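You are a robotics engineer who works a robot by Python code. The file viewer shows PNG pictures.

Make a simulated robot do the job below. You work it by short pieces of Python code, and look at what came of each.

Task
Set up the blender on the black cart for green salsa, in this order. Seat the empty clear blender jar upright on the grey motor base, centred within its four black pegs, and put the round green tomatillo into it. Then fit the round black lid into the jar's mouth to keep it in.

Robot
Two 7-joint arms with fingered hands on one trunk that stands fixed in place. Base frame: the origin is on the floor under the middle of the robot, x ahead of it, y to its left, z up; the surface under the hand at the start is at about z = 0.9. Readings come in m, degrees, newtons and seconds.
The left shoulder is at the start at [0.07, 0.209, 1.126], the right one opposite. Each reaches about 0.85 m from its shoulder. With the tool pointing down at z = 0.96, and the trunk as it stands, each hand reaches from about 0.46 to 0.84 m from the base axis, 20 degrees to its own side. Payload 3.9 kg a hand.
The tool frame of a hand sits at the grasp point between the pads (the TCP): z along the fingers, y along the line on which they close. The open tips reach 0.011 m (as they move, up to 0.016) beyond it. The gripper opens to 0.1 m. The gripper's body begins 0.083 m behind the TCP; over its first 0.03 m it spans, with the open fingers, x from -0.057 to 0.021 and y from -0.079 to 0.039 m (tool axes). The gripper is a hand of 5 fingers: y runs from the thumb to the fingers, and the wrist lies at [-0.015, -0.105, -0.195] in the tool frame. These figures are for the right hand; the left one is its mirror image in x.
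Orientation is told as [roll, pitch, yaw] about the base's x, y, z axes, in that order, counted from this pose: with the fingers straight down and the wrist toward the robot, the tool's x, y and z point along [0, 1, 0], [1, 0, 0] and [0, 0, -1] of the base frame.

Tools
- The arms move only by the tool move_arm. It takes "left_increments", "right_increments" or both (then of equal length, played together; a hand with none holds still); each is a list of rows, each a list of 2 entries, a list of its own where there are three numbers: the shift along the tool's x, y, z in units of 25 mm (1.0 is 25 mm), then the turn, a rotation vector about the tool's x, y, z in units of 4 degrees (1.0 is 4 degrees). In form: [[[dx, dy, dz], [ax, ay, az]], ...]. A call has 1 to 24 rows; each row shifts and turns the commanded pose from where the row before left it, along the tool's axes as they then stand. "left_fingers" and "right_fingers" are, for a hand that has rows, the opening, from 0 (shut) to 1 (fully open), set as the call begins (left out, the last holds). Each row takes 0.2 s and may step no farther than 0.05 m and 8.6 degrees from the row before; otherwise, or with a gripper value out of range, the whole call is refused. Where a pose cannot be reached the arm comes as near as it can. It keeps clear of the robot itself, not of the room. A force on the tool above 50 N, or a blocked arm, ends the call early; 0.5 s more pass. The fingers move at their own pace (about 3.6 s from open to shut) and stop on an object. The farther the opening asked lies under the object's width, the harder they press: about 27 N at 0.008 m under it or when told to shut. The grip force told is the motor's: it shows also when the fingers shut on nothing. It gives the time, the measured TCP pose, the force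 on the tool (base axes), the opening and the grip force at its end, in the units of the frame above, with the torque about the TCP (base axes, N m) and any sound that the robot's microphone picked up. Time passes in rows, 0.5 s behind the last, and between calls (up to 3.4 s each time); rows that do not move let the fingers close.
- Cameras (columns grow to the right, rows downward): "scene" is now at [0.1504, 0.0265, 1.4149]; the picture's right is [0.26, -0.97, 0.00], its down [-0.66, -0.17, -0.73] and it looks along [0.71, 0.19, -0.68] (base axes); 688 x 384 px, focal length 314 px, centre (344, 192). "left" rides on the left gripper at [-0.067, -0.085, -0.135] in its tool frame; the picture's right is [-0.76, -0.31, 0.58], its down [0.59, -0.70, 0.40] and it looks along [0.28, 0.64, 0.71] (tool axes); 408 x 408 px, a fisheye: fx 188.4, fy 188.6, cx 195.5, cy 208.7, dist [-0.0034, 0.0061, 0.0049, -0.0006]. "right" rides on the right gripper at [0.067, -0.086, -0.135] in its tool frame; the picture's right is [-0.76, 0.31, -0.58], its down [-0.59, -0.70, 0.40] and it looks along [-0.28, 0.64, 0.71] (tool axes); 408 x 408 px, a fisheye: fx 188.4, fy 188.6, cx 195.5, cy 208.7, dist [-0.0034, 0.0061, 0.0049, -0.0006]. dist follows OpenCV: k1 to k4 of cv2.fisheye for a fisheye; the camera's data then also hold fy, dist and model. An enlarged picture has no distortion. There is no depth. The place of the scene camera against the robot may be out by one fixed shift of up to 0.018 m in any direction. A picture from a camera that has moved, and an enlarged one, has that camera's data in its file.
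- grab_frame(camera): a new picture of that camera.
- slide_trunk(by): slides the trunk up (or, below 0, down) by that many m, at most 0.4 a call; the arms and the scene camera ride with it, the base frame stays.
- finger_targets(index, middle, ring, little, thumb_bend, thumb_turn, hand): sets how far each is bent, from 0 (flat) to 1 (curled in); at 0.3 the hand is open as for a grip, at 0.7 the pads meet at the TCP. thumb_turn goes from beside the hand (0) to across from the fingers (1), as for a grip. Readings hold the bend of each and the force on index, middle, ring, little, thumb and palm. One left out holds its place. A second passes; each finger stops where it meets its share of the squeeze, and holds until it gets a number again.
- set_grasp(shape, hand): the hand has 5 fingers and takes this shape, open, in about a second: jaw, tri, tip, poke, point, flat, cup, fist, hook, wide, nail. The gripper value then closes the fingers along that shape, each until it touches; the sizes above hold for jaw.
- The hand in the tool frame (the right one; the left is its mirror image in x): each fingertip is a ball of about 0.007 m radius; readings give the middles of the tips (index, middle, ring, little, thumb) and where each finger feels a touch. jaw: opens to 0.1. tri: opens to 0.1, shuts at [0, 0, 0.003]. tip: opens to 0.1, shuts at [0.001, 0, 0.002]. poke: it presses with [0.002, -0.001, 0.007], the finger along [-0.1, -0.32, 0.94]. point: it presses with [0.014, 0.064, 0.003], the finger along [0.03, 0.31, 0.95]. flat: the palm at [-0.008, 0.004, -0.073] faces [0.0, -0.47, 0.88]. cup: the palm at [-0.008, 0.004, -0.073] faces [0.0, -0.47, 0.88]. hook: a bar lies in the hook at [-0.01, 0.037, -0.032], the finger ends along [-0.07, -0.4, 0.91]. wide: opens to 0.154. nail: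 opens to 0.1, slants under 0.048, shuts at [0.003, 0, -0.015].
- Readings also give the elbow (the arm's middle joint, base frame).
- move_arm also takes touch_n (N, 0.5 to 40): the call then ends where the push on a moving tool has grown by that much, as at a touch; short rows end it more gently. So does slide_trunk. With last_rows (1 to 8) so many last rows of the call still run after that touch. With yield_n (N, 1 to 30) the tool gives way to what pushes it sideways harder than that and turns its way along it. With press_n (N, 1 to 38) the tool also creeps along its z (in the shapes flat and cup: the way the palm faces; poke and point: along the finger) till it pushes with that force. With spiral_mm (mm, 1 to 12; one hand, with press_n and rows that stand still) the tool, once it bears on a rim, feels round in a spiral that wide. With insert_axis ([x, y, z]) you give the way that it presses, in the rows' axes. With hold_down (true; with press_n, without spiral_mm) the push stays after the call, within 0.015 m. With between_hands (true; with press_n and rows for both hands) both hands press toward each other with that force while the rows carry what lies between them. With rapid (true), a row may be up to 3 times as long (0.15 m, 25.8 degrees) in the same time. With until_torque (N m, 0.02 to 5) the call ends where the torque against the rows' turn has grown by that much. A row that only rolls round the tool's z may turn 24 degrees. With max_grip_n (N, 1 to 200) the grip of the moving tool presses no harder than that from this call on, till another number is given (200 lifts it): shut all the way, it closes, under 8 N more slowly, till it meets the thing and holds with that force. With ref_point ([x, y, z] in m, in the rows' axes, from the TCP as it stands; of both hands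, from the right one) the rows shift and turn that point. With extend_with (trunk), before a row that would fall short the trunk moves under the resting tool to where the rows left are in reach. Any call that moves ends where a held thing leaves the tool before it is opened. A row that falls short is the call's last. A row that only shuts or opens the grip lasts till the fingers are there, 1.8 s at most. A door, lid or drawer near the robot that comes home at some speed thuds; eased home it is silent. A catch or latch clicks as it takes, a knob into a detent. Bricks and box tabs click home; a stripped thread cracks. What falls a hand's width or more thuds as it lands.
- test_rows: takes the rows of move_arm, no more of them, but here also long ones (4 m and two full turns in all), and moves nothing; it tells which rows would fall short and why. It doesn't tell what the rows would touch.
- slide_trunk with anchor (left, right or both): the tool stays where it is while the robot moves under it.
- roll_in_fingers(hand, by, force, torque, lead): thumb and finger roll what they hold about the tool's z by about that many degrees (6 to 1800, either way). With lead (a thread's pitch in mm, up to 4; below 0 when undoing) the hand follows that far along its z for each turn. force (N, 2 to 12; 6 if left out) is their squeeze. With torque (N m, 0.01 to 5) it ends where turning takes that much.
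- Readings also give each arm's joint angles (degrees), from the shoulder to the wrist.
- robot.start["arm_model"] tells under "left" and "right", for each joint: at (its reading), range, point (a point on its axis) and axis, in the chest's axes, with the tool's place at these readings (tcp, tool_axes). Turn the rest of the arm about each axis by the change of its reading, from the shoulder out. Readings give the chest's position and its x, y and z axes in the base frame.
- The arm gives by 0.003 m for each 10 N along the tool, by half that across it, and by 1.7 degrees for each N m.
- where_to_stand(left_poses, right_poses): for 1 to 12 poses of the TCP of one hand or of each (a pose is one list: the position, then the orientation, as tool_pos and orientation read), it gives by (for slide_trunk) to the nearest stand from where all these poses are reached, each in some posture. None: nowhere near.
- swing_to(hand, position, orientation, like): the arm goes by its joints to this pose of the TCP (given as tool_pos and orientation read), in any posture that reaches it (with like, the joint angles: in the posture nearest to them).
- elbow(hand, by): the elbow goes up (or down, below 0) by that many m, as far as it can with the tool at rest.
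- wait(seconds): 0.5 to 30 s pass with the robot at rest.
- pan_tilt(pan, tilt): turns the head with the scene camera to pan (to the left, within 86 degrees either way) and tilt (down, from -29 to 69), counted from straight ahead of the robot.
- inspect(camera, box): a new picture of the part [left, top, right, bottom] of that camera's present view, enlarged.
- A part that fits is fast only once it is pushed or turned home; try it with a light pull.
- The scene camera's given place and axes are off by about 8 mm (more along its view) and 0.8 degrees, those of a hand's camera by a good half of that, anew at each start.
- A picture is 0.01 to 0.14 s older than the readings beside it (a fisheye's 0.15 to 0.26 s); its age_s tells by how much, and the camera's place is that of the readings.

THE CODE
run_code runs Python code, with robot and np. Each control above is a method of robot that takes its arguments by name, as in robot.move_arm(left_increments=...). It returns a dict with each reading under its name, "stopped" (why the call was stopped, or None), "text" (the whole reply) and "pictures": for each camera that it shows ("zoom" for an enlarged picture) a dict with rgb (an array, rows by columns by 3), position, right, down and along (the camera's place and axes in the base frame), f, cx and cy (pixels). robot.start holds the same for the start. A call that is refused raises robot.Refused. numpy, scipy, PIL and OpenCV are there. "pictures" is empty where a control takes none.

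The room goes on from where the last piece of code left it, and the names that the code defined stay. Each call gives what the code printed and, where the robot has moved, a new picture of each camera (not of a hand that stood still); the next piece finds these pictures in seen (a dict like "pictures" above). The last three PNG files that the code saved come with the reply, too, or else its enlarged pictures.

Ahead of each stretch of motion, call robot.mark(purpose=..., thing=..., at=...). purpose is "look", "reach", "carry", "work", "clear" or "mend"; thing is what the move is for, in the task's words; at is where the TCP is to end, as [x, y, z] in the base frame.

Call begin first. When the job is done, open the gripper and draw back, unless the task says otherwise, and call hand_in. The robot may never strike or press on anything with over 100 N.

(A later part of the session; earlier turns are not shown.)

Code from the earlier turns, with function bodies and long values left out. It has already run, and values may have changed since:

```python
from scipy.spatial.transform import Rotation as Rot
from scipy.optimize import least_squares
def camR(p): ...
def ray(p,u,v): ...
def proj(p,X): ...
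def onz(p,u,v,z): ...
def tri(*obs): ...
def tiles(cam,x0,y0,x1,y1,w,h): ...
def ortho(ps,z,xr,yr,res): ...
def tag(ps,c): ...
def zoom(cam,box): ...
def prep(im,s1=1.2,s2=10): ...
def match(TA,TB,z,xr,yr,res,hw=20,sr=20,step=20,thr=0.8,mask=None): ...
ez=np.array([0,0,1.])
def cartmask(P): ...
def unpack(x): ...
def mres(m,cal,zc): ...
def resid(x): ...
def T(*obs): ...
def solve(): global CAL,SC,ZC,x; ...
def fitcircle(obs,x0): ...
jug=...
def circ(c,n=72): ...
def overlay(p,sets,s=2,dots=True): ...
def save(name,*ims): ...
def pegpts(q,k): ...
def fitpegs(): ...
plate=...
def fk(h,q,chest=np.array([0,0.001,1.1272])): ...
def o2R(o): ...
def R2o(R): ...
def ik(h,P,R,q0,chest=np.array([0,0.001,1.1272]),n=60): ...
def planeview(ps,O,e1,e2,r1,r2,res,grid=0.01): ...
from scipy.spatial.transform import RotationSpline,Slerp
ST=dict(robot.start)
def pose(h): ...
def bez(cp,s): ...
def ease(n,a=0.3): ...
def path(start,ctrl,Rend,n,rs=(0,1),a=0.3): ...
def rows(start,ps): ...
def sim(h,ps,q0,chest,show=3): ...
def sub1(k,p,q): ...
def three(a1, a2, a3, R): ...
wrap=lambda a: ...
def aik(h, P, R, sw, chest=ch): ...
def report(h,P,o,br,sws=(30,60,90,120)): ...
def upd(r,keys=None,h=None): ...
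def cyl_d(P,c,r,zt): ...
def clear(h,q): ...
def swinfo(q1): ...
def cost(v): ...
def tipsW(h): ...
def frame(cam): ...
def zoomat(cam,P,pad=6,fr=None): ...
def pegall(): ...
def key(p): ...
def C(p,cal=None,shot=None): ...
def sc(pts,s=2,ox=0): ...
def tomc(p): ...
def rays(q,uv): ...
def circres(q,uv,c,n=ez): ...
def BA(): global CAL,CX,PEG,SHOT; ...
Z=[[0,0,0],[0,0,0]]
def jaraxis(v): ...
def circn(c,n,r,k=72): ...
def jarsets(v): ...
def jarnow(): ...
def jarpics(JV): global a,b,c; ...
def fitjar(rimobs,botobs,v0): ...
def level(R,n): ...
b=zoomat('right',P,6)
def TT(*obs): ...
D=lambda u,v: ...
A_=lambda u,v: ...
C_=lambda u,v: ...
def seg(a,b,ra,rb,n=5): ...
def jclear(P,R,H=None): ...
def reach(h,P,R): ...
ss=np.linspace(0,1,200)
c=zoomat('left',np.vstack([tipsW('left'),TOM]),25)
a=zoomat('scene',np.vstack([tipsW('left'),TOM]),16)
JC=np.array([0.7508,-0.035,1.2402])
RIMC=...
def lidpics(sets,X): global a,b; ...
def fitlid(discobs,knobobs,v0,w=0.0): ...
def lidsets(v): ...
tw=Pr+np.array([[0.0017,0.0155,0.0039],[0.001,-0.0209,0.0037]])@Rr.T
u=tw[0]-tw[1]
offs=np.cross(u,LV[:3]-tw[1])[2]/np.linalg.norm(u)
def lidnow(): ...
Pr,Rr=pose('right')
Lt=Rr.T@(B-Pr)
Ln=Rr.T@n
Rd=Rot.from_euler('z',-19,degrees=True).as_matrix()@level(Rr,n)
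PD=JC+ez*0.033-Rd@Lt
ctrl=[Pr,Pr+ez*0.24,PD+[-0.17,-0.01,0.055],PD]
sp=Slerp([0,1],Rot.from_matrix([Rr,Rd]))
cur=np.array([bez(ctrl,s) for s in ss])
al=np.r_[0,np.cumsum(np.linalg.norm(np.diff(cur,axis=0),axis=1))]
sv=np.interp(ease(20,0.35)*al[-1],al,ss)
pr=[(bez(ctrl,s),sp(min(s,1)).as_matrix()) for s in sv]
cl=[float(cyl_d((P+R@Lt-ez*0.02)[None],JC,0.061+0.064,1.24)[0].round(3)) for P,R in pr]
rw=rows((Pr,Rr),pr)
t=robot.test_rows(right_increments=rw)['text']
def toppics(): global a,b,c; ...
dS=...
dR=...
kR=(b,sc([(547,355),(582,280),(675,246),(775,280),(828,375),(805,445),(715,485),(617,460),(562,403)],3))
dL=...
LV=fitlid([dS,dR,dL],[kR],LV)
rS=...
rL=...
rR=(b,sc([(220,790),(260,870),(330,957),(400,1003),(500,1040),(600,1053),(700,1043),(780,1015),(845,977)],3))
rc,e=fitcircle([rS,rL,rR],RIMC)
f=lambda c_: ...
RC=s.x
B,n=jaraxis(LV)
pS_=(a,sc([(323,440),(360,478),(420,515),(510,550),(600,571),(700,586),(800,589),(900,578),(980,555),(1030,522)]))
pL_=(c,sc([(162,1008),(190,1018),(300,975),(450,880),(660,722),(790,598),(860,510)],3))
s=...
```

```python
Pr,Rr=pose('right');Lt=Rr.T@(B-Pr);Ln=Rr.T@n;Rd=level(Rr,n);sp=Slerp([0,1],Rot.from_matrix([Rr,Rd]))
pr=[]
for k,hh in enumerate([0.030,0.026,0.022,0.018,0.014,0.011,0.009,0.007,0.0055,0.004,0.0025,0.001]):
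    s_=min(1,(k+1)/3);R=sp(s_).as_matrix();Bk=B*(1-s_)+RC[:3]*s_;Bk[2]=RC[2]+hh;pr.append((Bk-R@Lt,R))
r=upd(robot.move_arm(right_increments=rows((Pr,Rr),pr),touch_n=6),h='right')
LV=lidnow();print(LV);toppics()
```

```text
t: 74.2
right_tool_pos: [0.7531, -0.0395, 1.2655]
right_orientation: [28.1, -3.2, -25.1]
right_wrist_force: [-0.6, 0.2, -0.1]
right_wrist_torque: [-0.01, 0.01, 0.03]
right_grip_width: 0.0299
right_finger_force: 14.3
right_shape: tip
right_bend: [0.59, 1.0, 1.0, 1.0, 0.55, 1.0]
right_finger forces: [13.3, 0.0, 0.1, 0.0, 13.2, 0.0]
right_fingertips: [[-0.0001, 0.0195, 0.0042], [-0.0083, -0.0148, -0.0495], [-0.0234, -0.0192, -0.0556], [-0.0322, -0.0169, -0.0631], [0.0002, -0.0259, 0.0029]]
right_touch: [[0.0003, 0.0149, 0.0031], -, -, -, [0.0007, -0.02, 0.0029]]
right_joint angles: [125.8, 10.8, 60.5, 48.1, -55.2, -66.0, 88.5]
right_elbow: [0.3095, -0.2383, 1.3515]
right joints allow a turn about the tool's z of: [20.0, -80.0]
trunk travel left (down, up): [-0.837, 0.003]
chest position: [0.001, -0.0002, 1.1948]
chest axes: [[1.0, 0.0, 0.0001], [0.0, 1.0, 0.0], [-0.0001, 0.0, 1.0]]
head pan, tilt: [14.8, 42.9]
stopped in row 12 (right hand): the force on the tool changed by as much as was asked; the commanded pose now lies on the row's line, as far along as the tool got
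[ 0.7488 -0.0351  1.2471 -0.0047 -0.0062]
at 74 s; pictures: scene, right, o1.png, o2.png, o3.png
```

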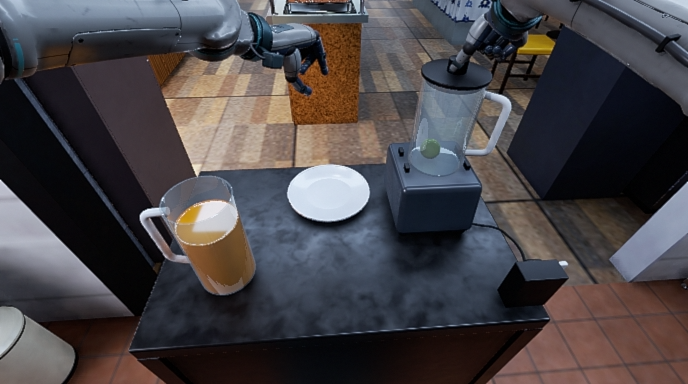

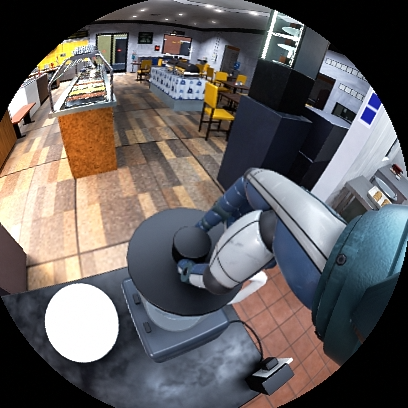

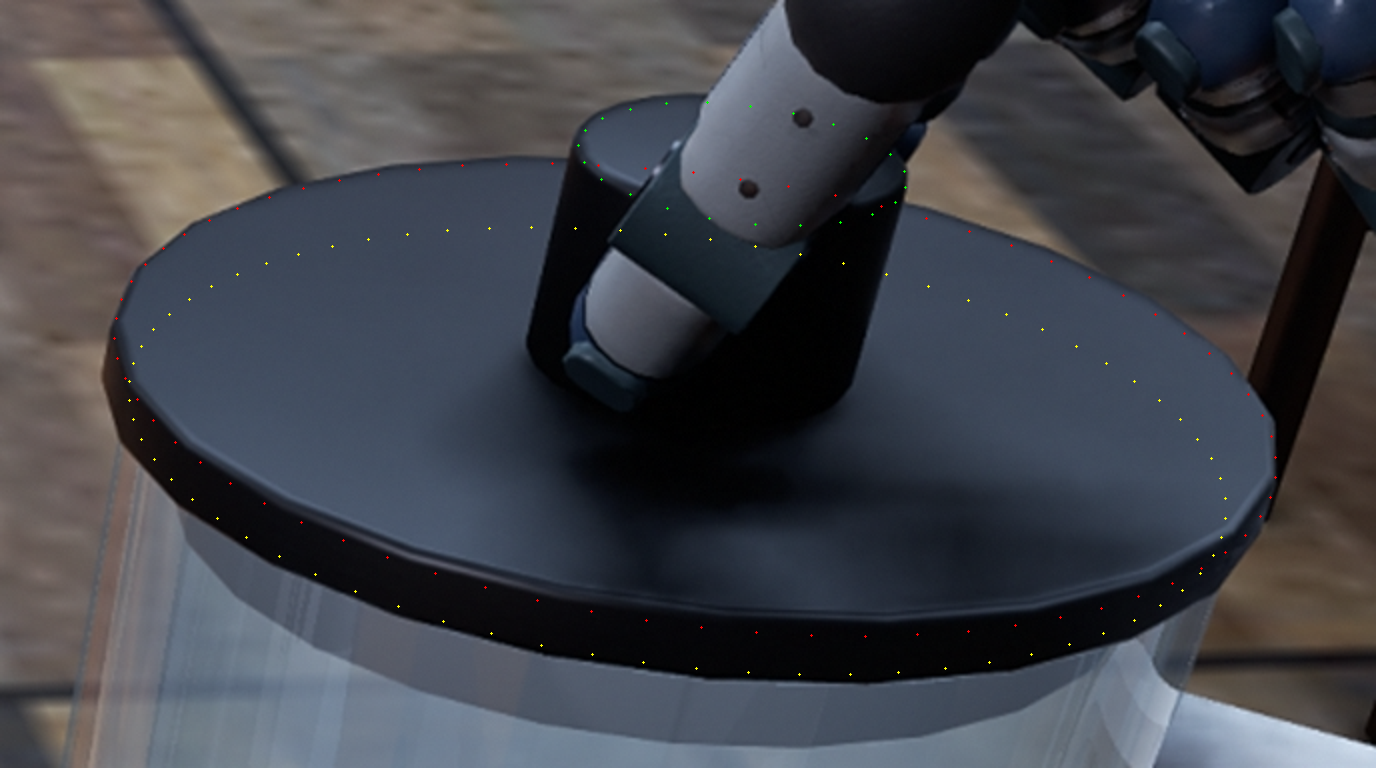

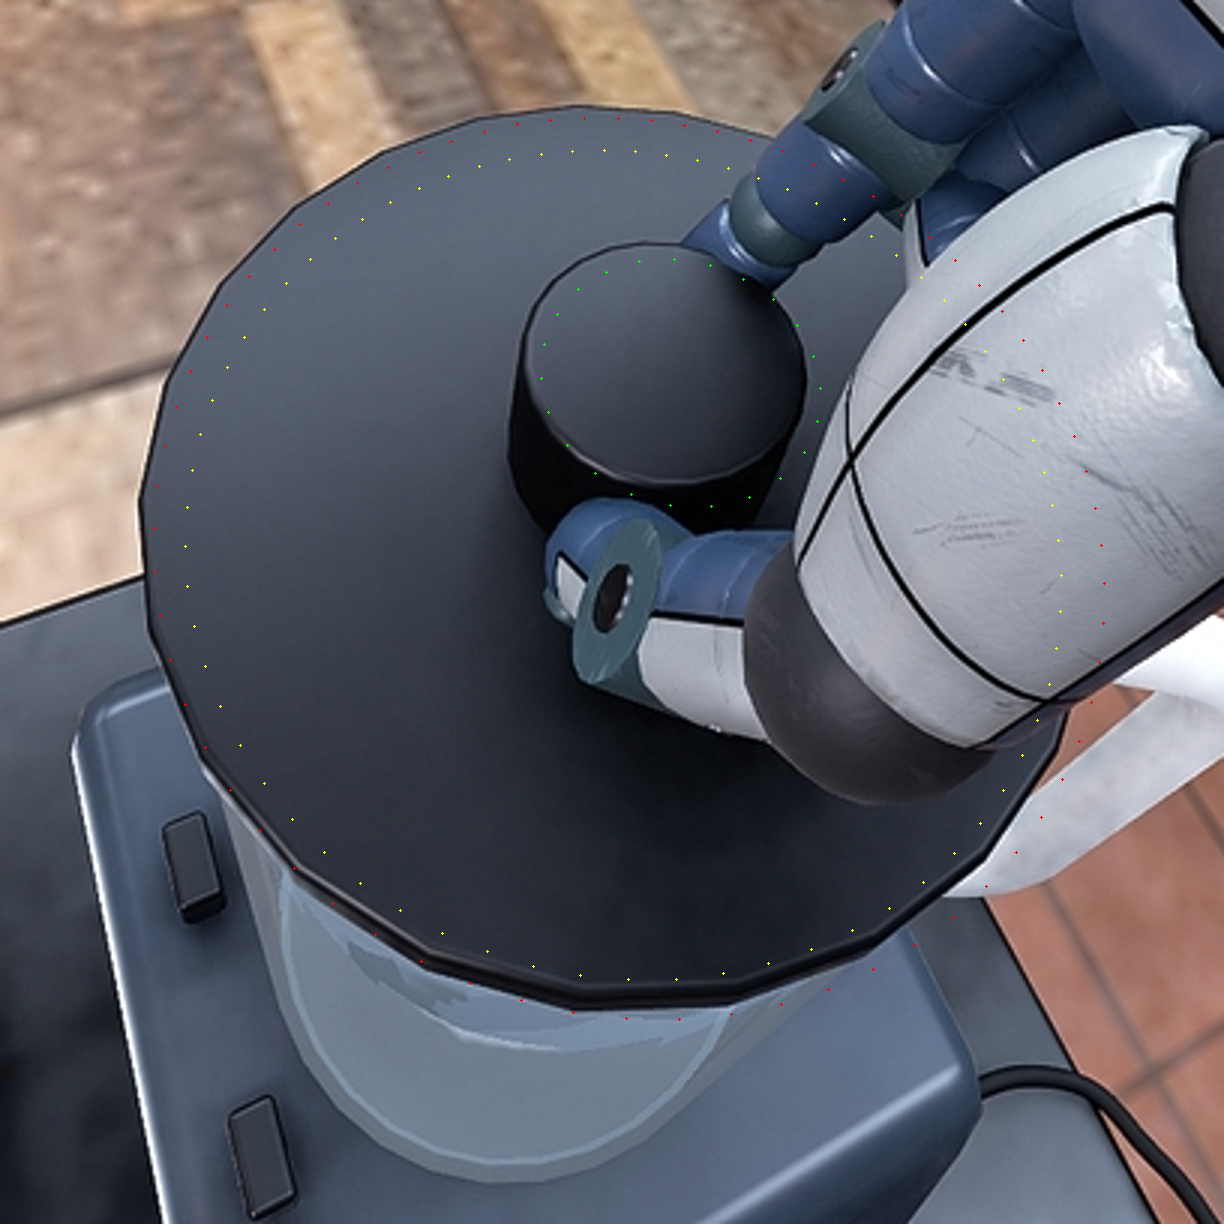

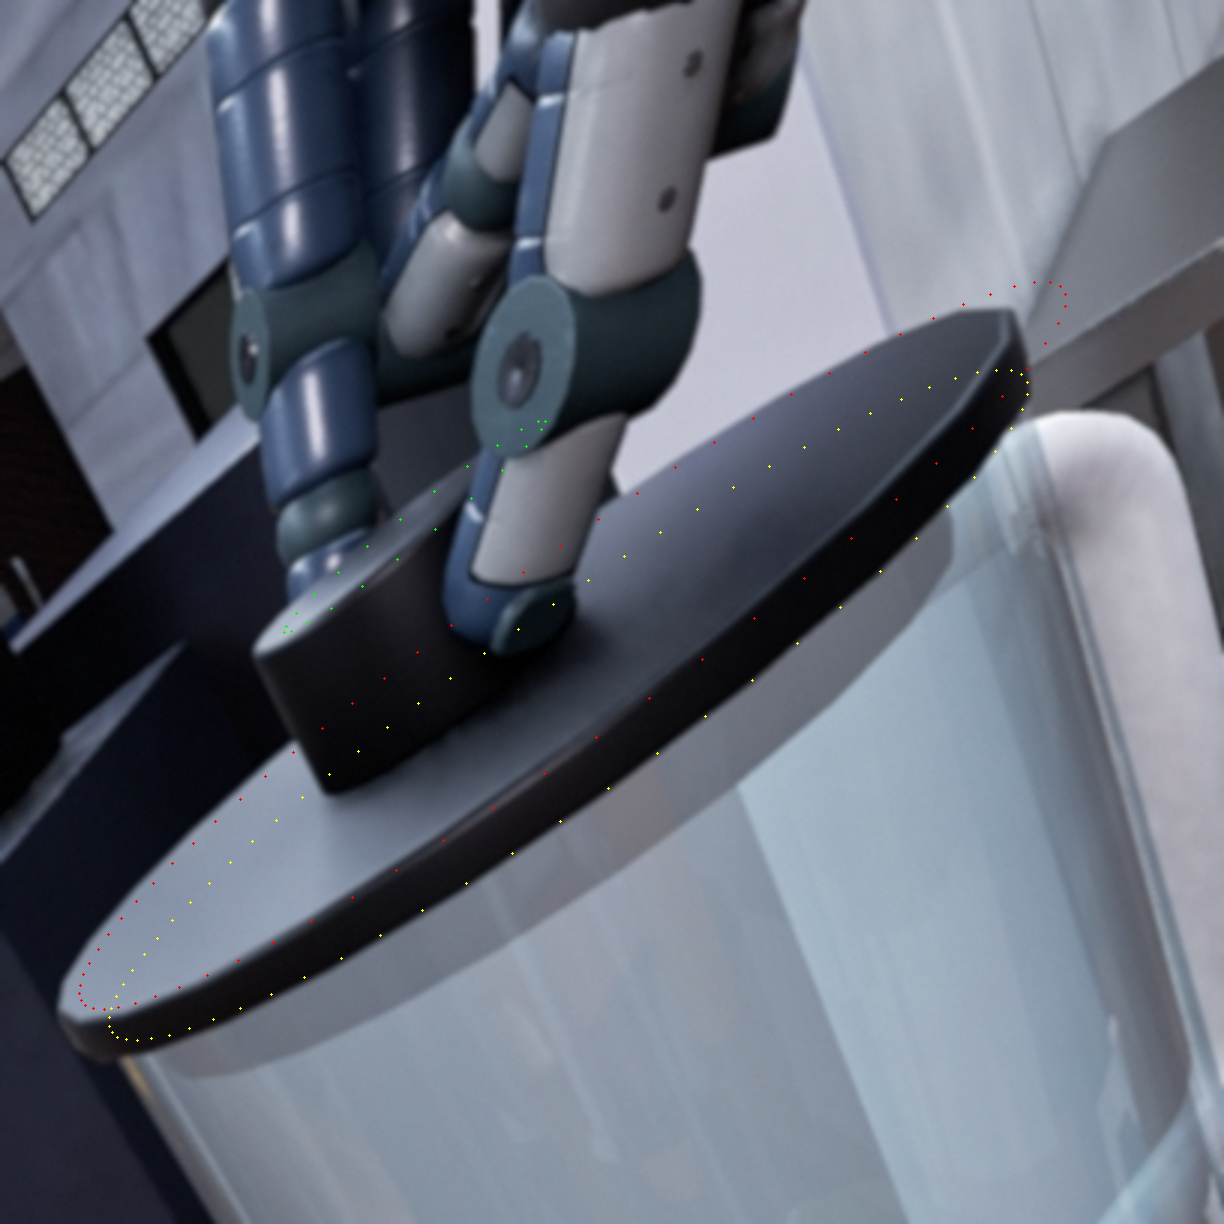

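```python
dS=(a,sc([(113,328),(135,270),(188,226),(270,192),(360,169),(500,156),(950,213),(1050,248),(1150,295),(1230,358),(1272,420),(1270,480),(1225,540),(1140,585),(1030,611),(885,623),(715,615),(555,593),(400,553),(280,502),(190,445),(135,385)]))
dR=(b,sc([(141,500),(164,383),(220,284),(295,207),(384,152),(481,119),(581,106),(680,114),(150,626),(200,750),(295,864),(422,946),(571,987),(728,984),(864,937),(976,859),(1050,758)],3))
kR=(b,sc([(525,352),(560,277),(653,242),(753,277),(806,372),(783,442),(693,482),(595,457),(540,400)],3))
dL=(c,sc([(59,1008),(85,945),(190,825),(295,740),(620,495),(760,405),(890,333),(965,309),(1012,310),(1000,365),(950,418),(850,530),(700,660),(480,815),(300,930),(150,1005),(90,1024)],3))
LV=fitlid([dS,dR,dL],[kR],LV);print('offset to rim',LV[:3]-RC[:3])
Pr,Rr=pose('right');B,n=jaraxis(LV);Lt=Rr.T@(B-Pr);Ln=Rr.T@n
robot.mark(purpose='work',thing='round black lid',at=Pr.round(3).tolist())
r=upd(robot.move_arm(right_increments=[Z]*8,press_n=15,insert_axis=(Rr.T@-ez).round(4).tolist()),h='right')
toppics()
```

```text
disc [ 0.7514 -0.034   1.2477] axis [-0.0067  0.0033  1.    ] tilt 0.43 rms 0.00062
offset to rim [0.0011 0.001  0.0077]
t: 76.0
right_tool_pos: [0.752, -0.0409, 1.2605]
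right_orientation: [28.6, -3.6, -25.3]
right_wrist_force: [0.7, -1.8, 13.3]
right_mean force: [0.69, -0.74, 9.66]
right_wrist_torque: [0.01, 0.02, -0.02]
right_grip_width: 0.0306
right_finger_force: 14.0
right_shape: tip
right_bend: [0.59, 1.0, 1.0, 1.0, 0.56, 1.0]
right_finger forces: [14.5, 0.0, 0.0, 0.0, 13.6, 0.0]
right_fingertips: [[0.0012, 0.019, 0.0046], [-0.0083, -0.0148, -0.0495], [-0.0234, -0.0192, -0.0556], [-0.0322, -0.0169, -0.0631], [0.0026, -0.024, 0.0019]]
right_touch: [[0.0019, 0.0148, 0.0036], -, -, -, [0.0034, -0.0195, 0.0034]]
right_joint angles: [126.3, 11.9, 59.4, 50.7, -56.2, -64.1, 89.6]
right_elbow: [0.3086, -0.2436, 1.3528]
right joints allow a turn about the tool's z of: [20.0, -80.0]
trunk travel left (down, up): [-0.837, 0.003]
chest position: [-0.0015, -0.0006, 1.1955]
chest axes: [[1.0, -0.0001, 0.0018], [0.0001, 1.0, 0.0003], [-0.0018, -0.0003, 1.0]]
head pan, tilt: [14.8, 42.9]
at 76 s; pictures: scene, right, o1.png, o2.png, o3.png
```

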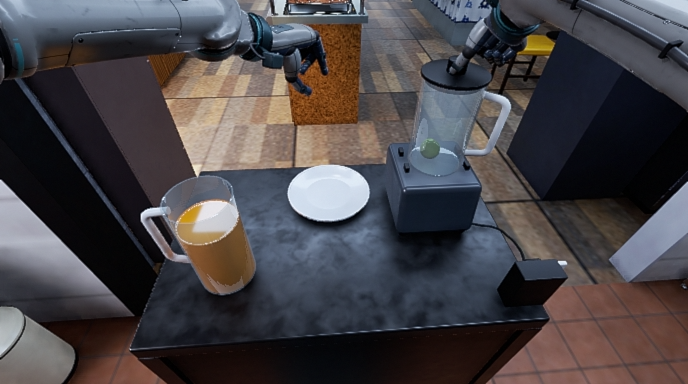

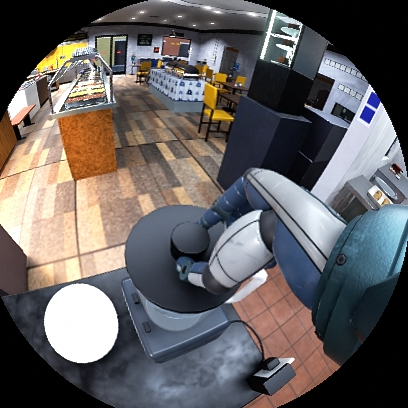

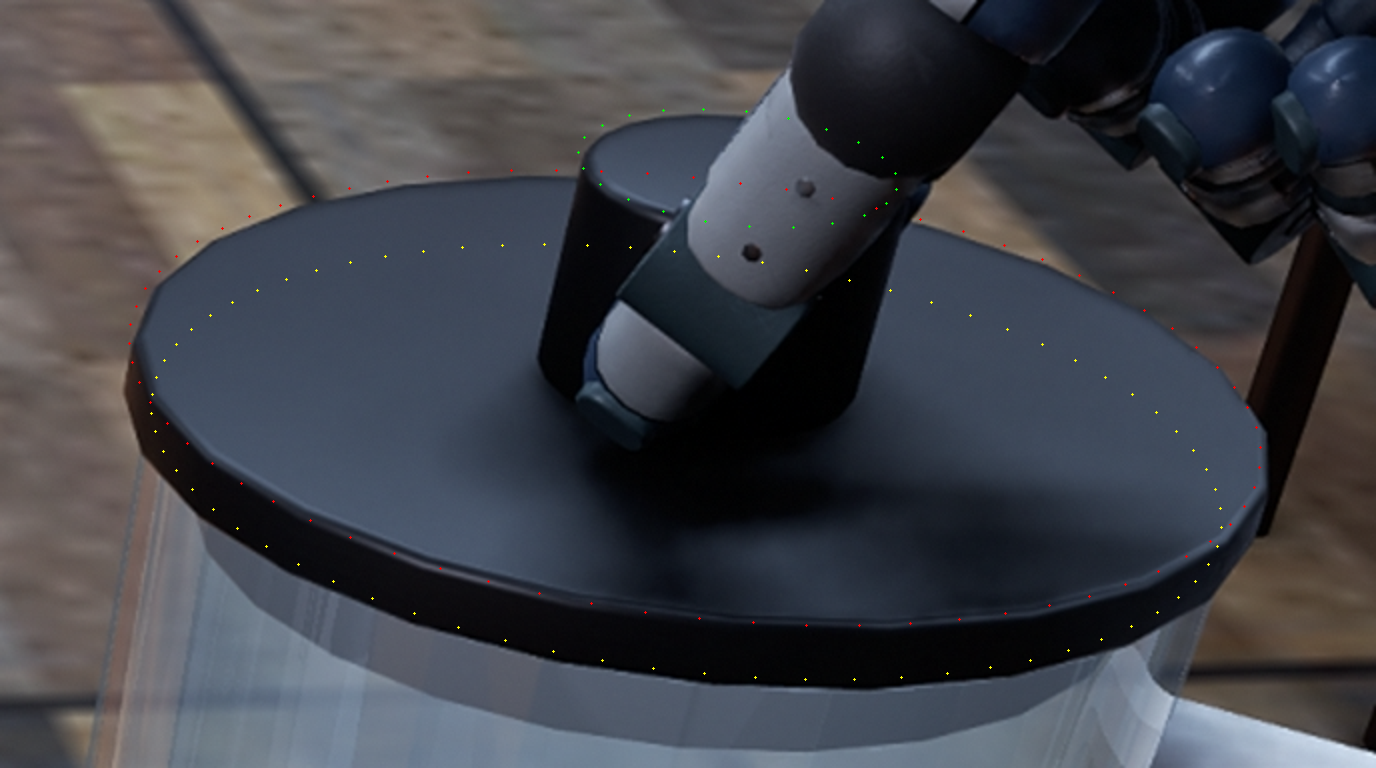

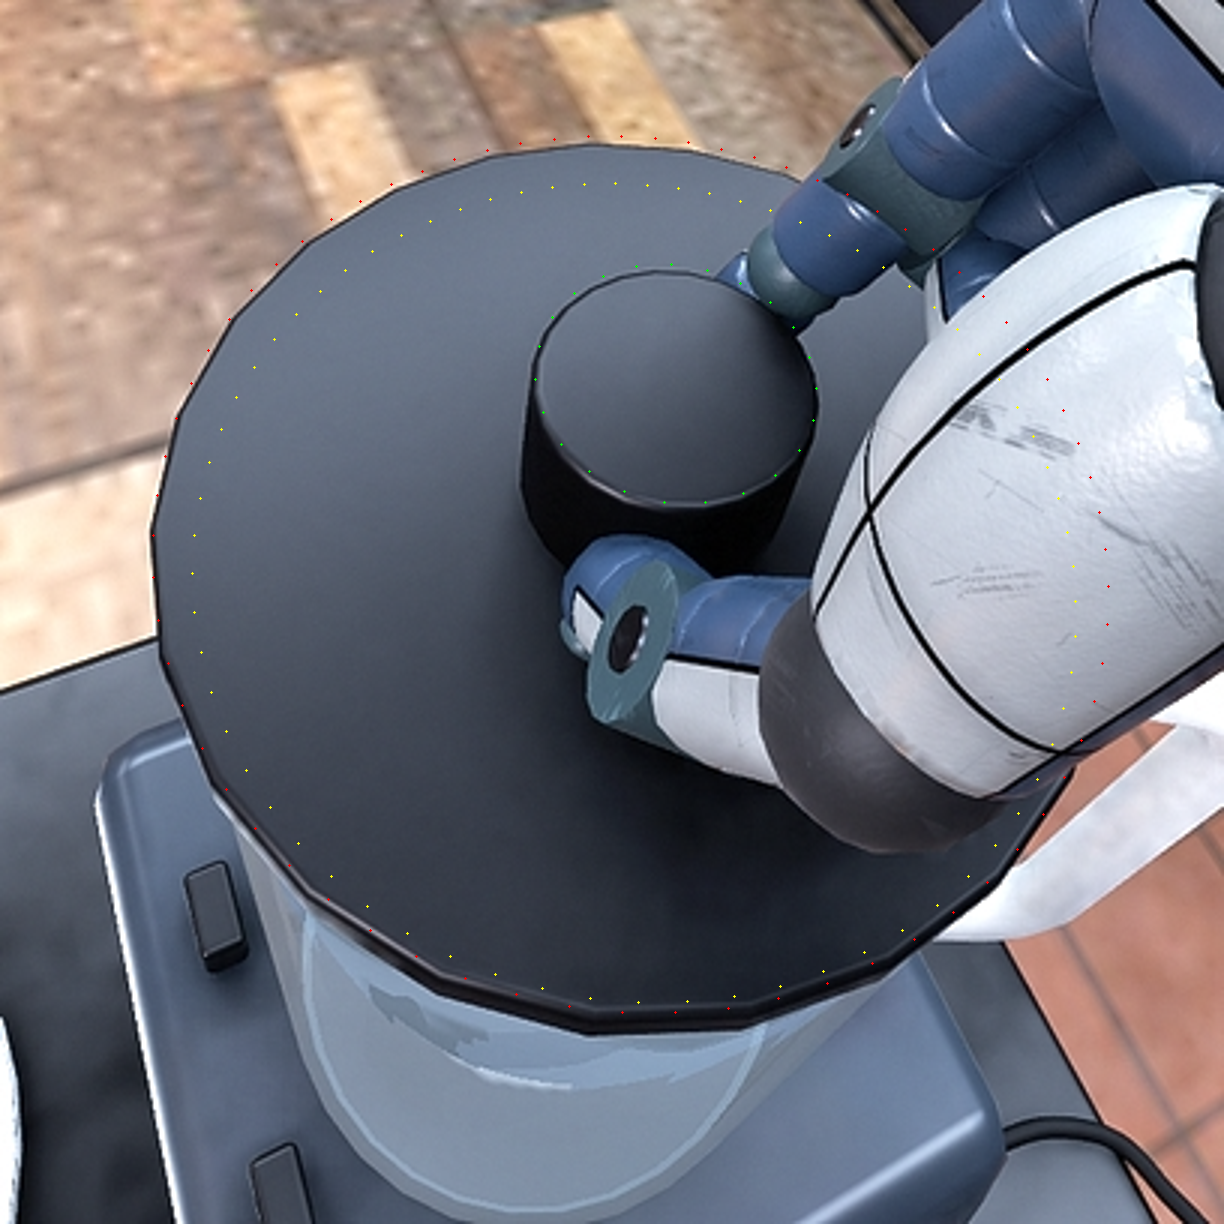

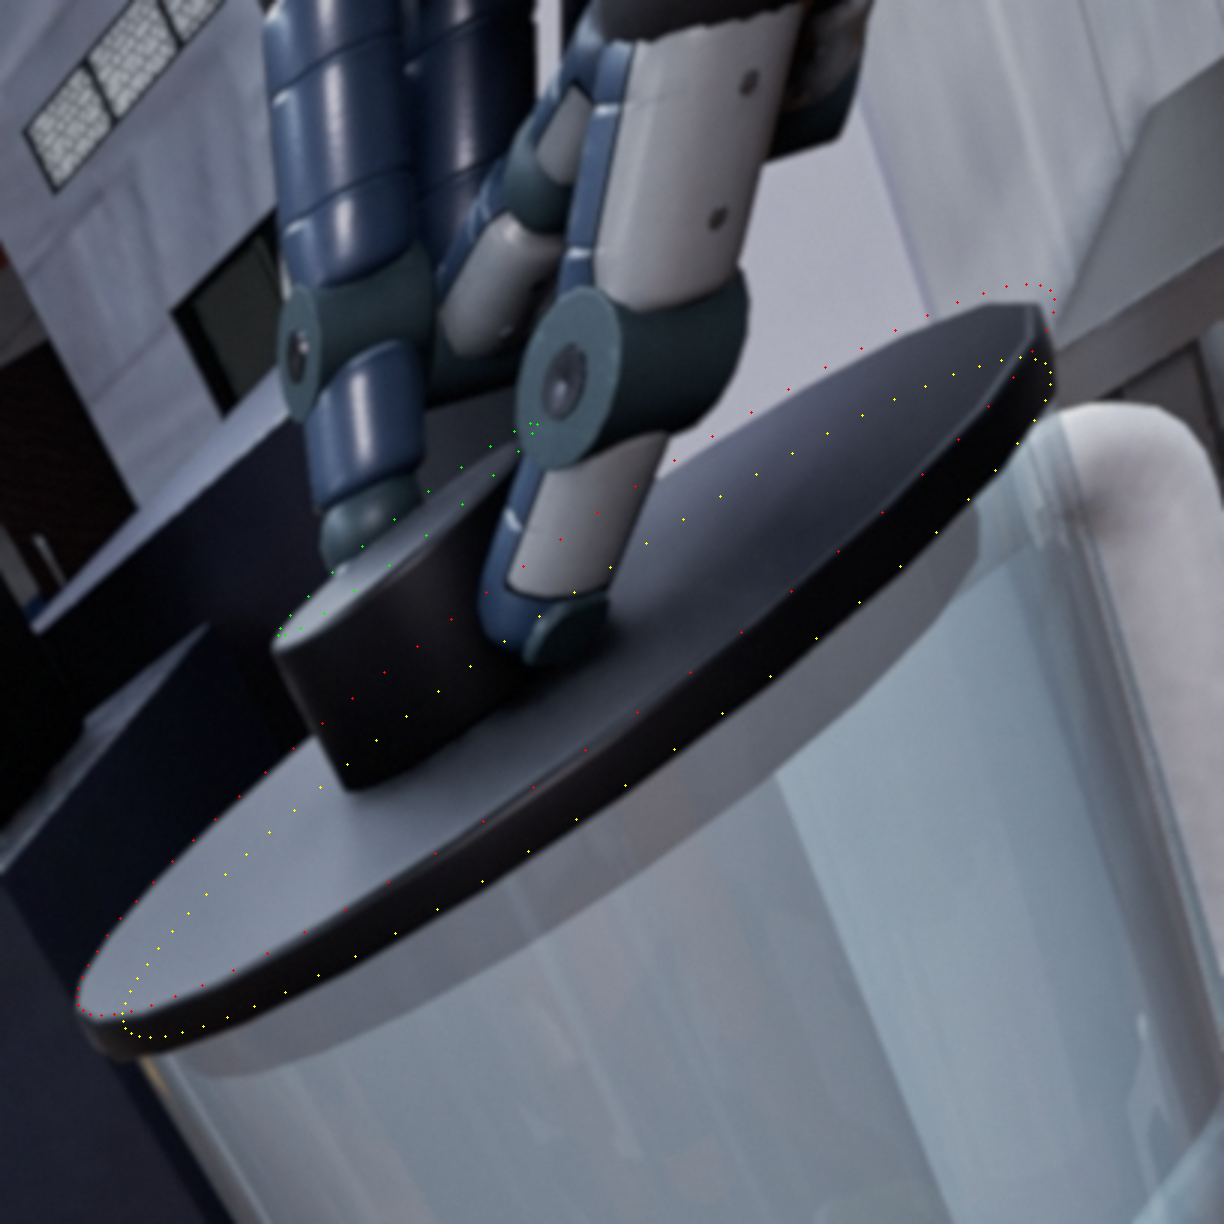

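```python
END=np.array([0.60,-0.17,1.31])
robot.mark(purpose='clear',thing='round black lid',at=END.tolist())
Pr,Rr=pose('right')
r=upd(robot.move_arm(right_increments=rows((Pr,Rr),[(Pr+ez*0.003,Rr),(Pr+ez*0.0055,Rr)])),h='right')
r=upd(robot.move_arm(right_increments=[Z],right_fingers=0.6),h='right')
Pr,Rr=pose('right')
pr=path((Pr,Rr),[Pr+ez*0.05,Pr+[-0.02,-0.01,0.055],END],o2R([28,-16,-25]),12,rs=(0.1,0.7))
ft=np.array(ST['right_fingertips'])
print([(round(float(cyl_d(P+ft@R.T+R[:,2]*0.005,LV,0.0175,1.272).min()-0.007),3),round(float(reach('right',P,R)),3)) for P,R in pr])
rw=rows((Pr,Rr),pr);t=robot.test_rows(right_increments=rw)['text'];print(t)
if t.startswith('every') and max(ST['right_finger forces'])<0.5 and ST['right_grip_width']>0.05:
    r=upd(robot.move_arm(right_increments=rw))
JV=np.r_[RC[:3]-ez*0.2,0,0];S=jarsets(JV)+[pegall()]+lidsets(np.r_[RC[:3]+ez*0.007,0,0]);X=np.vstack(S)
a=zoomat('scene',X,6);b=zoomat('right',X,6);c=zoomat('left',X,6)
save('o1.png',overlay(a,S,3)[:,500:1600]);save('o2.png',overlay(b,S),overlay(c,S))
```

```text
t: 76.8
right_tool_pos: [0.7531, -0.0411, 1.2616]
right_orientation: [28.3, -3.4, -25.2]
right_wrist_force: [-0.5, -1.4, 7.2]
right_wrist_torque: [0.01, -0.03, -0.01]
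right_grip_width: 0.0298
right_finger_force: 14.3
right_shape: tip
right_bend: [0.59, 1.0, 1.0, 1.0, 0.56, 1.0]
right_finger forces: [13.9, 0.1, 0.0, 0.0, 13.3, 0.1]
right_fingertips: [[0.0012, 0.019, 0.0046], [-0.0083, -0.0148, -0.0495], [-0.0234, -0.0192, -0.0556], [-0.0322, -0.0169, -0.0631], [0.0026, -0.024, 0.0019]]
right_touch: [[0.0022, 0.0152, 0.0033], -, -, -, [0.003, -0.0188, 0.0029]]
right_joint angles: [126.2, 11.4, 59.5, 49.7, -55.6, -64.8, 89.1]
right_elbow: [0.3099, -0.2406, 1.3526]
right joints allow a turn about the tool's z of: [20.0, -80.0]
trunk travel left (down, up): [-0.837, 0.003]
chest position: [-0.0012, -0.0006, 1.1959]
chest axes: [[1.0, 0.0, 0.0012], [0.0, 1.0, 0.0003], [-0.0012, -0.0003, 1.0]]
head pan, tilt: [14.8, 42.9]
t: 79.8
right_tool_pos: [0.7519, -0.0409, 1.264]
right_orientation: [28.2, -3.3, -25.2]
right_wrist_force: [-0.3, -0.4, 2.3]
right_mean force: [0.25, 0.15, 1.47]
right_wrist_torque: [0.03, 0.09, -0.02]
right_grip_width: 0.0626
right_finger_force: 0.0
right_shape: tip
right_bend: [0.45, 0.91, 0.93, 0.96, 0.44, 1.0]
right_finger forces: [0.0, 0.0, 0.0, 0.0, 2.3, 0.1]
right_fingertips: [[-0.0007, 0.0367, 0.0036], [-0.0091, -0.0117, -0.0324], [-0.0232, -0.0176, -0.0398], [-0.0329, -0.0164, -0.0491], [0.0005, -0.0396, 0.0026]]
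right_touch: [-, -, -, -, [-0.0049, -0.0413, 0.0128]]
right_joint angles: [126.5, 11.5, 59.4, 50.0, -55.3, -64.9, 89.2]
right_elbow: [0.3087, -0.2421, 1.355]
right joints allow a turn about the tool's z of: [20.0, -80.0]
trunk travel left (down, up): [-0.837, 0.003]
chest position: [-0.0002, -0.0012, 1.1946]
chest axes: [[1.0, 0.0, 0.0003], [0.0, 1.0, -0.0001], [-0.0003, 0.0001, 1.0]]
head pan, tilt: [14.8, 42.9]
[(0.01, 0.593), (0.012, 0.595), (0.013, 0.595), (0.019, 0.588), (0.028, 0.577), (0.037, 0.56), (0.049, 0.537), (0.069, 0.509), (0.101, 0.48), (0.138, 0.451), (0.163, 0.433), (0.169, 0.429)]
every row is in reach
right fingertips at the last pose, as now bent (base frame): [[0.636, -0.183, 1.311], [0.576, -0.182, 1.324], [0.565, -0.195, 1.324], [0.56, -0.207, 1.327], [0.569, -0.152, 1.291]]
at 80 s; pictures: scene, right, o1.png, o2.png
```

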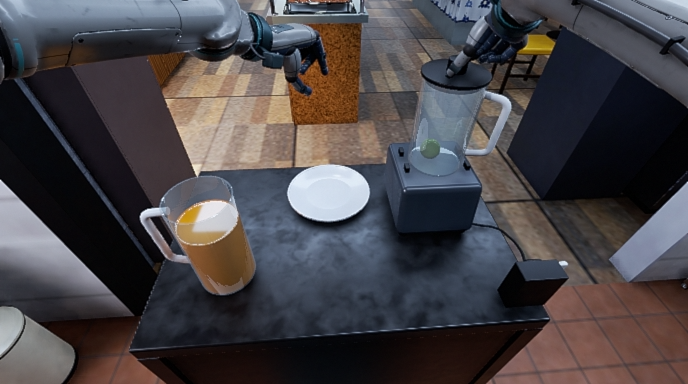

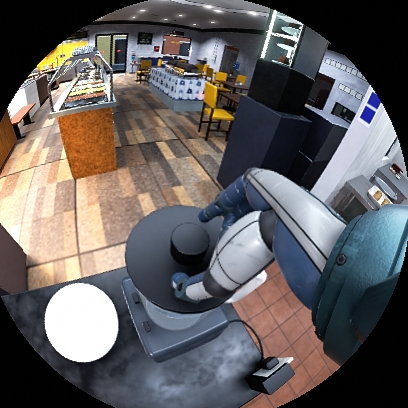

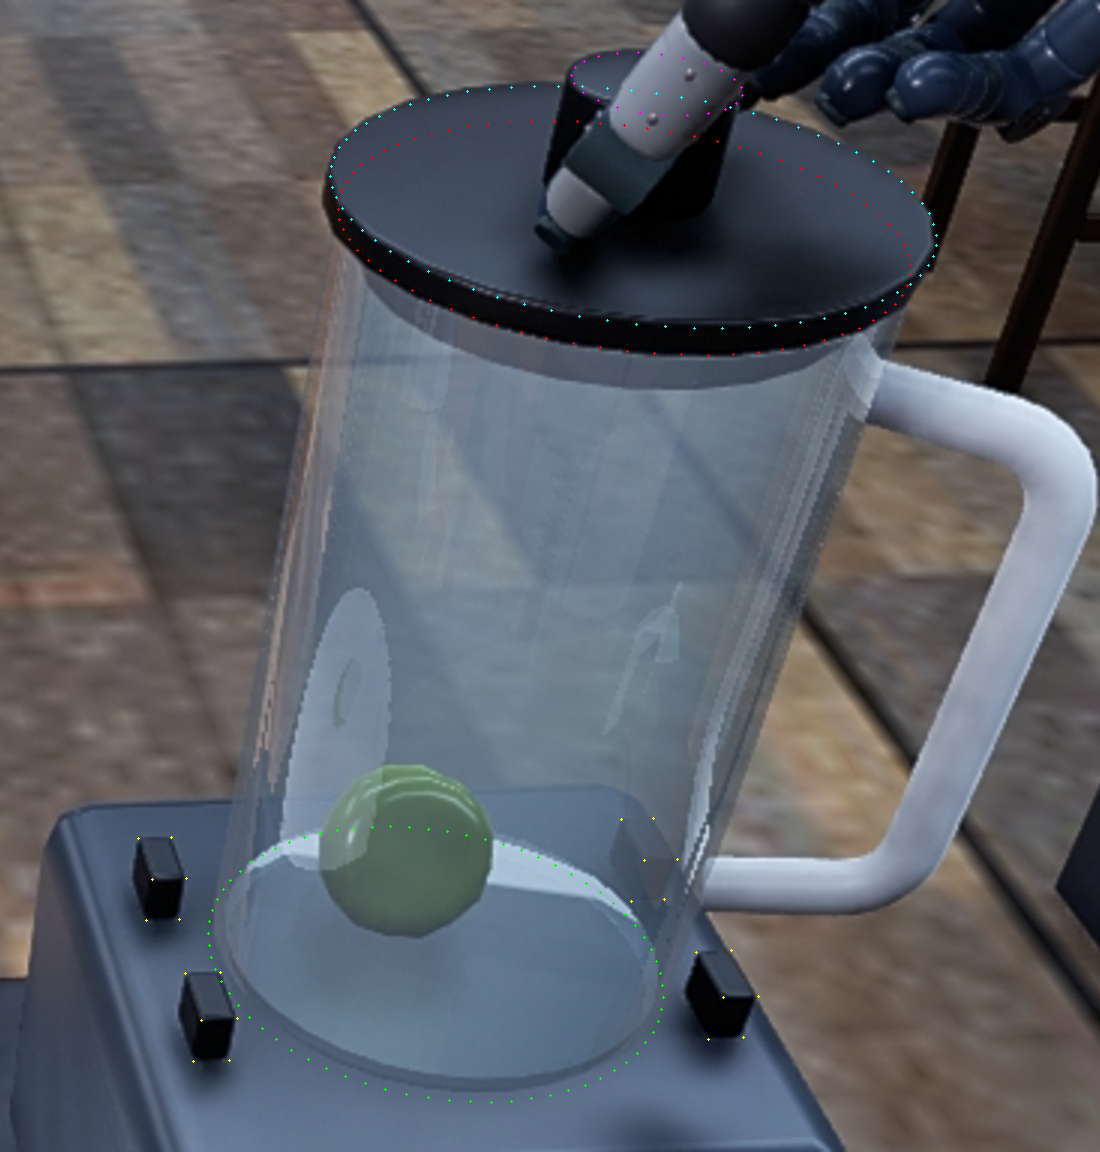

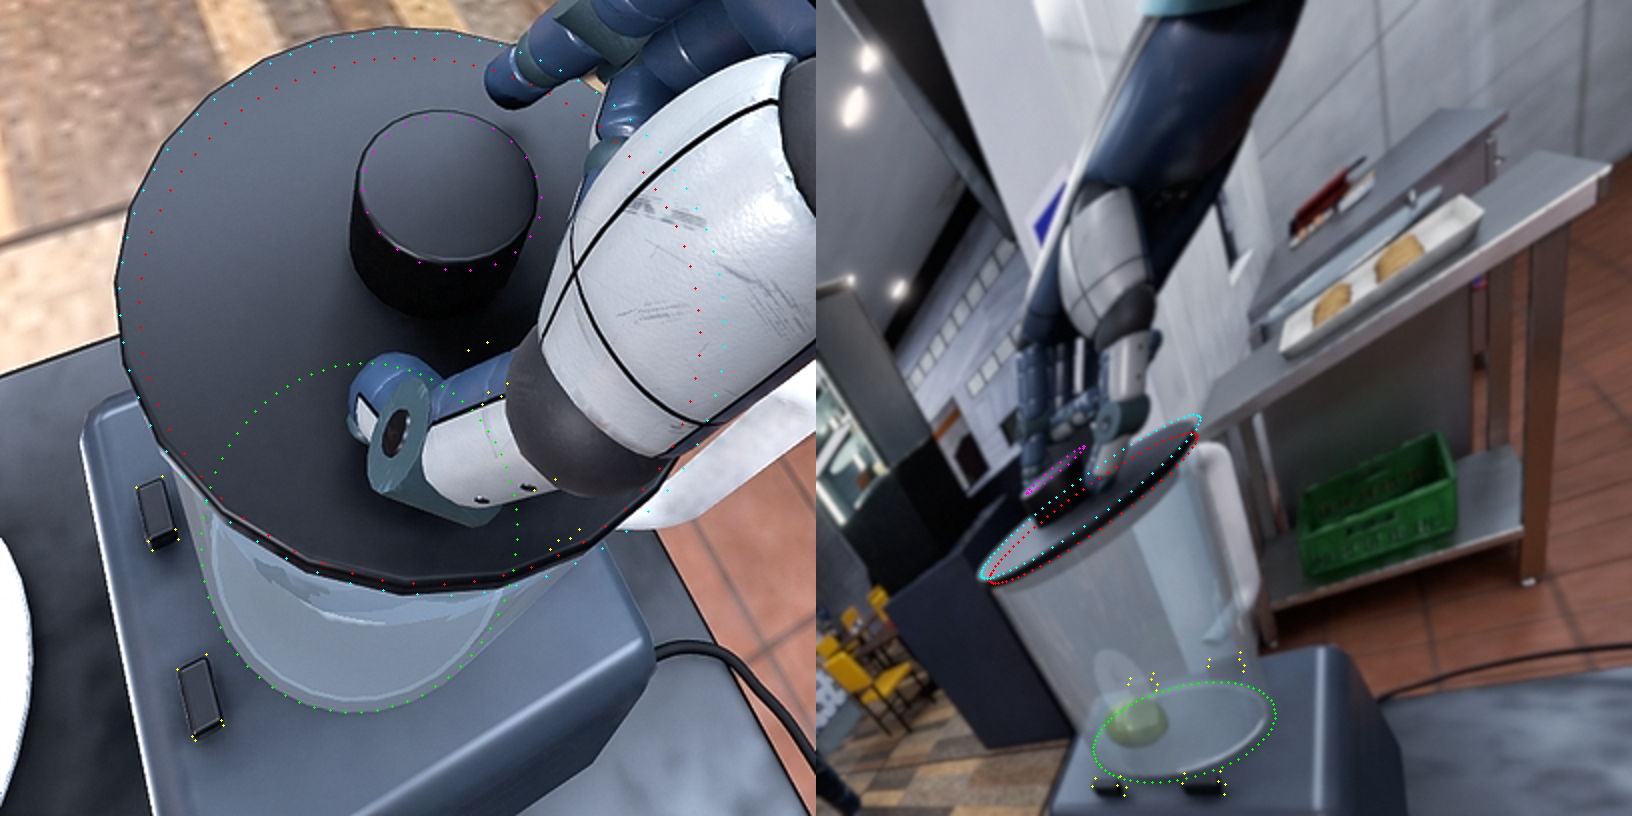

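```python
Pr,Rr=pose('right')
pr=path((Pr,Rr),[Pr+ez*0.065,Pr+[-0.015,-0.01,0.06],END],o2R([28,-17,-25]),13,rs=(0.08,0.65))
ft=np.array([[0,0.056,0.0],[0,0.04,0.004],[0,-0.058,0.003],[0,-0.04,0.003]])
print([(round(float(cyl_d(P+ft@R.T+R[:,2]*0.005,LV,0.0175,1.272).min()-0.007),3),round(float((P+ft@R.T)[:,2].min()),3),round(float(reach('right',P,R)),3)) for P,R in pr])
rw=rows((Pr,Rr),pr);t=robot.test_rows(right_increments=rw)['text'];assert t.startswith('every'),t
r=upd(robot.move_arm(right_increments=rw,right_fingers=1.0))
a=zoomat('scene',X,6);b=zoomat('right',X,6);c=zoomat('left',np.vstack(S[3:]),8)
save('o1.png',overlay(a,S,3)[:,500:1650]);save('o2.png',overlay(b,S),overlay(c,[]))
e=frame('scene');save('o3.png',overlay(e,[circ(jug[0]),circ(plate[0])]))
```

```text
[(0.012, 1.26, 0.593), (0.012, 1.268, 0.596), (0.013, 1.279, 0.596), (0.019, 1.29, 0.592), (0.027, 1.296, 0.583), (0.036, 1.3, 0.569), (0.048, 1.301, 0.55), (0.061, 1.299, 0.526), (0.08, 1.298, 0.502), (0.11, 1.296, 0.472), (0.142, 1.293, 0.445), (0.163, 1.291, 0.429), (0.168, 1.291, 0.426)]
t: 82.9
left_tool_pos: [0.6922, 0.2192, 1.2296]
left_orientation: [-0.4, -25.0, -24.7]
left_wrist_force: [1.3, -0.6, 0.5]
left_wrist_torque: [0.01, 0.02, 0.02]
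left_grip_width: 0.0331
left_finger_force: 0.1
left_shape: tip
left_bend: [0.53, 0.91, 0.94, 0.96, 0.55, 1.0]
left_finger forces: [0.1, 0.0, 0.1, 0.0, 0.0, 0.0]
left_fingertips: [[-0.0007, 0.0263, 0.0038], [0.0075, -0.0119, -0.0317], [0.0242, -0.0168, -0.0401], [0.0334, -0.0167, -0.0479], [0.0, -0.0275, 0.0031]]
left_joint angles: [154.4, 30.9, 15.2, 84.4, 10.7, -23.8, -38.5]
left_elbow: [0.204, 0.3492, 1.4126]
right_tool_pos: [0.6015, -0.1701, 1.3041]
right_orientation: [27.7, -16.6, -25.0]
right_wrist_force: [0.5, 0.6, 0.2]
right_wrist_torque: [0.0, 0.01, 0.0]
right_grip_width: 0.0994
right_finger_force: 0.0
right_shape: tip
right_bend: [0.3, 0.91, 0.93, 0.96, 0.29, 0.98]
right_finger forces: [0.0, 0.1, 0.0, 0.0, 0.1, 0.2]
right_fingertips: [[0.0003, 0.0551, 0.0], [-0.0091, -0.0117, -0.0324], [-0.0232, -0.0176, -0.0398], [-0.0329, -0.0164, -0.0491], [-0.0002, -0.0588, 0.0028]]
right_joint angles: [156.2, 50.4, 51.0, 106.1, -77.7, -65.4, 104.4]
right_elbow: [0.1679, -0.4176, 1.3778]
right joints allow a turn about the tool's z of: [100.0, -170.0]
trunk travel left (down, up): [-0.837, 0.003]
chest position: [-0.0002, 0.0007, 1.1974]
chest axes: [[1.0, 0.0, -0.0001], [0.0, 1.0, -0.0002], [0.0001, 0.0002, 1.0]]
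head pan, tilt: [14.8, 42.9]
at 83 s; pictures: scene, right, o1.png, o2.png, o3.png
```

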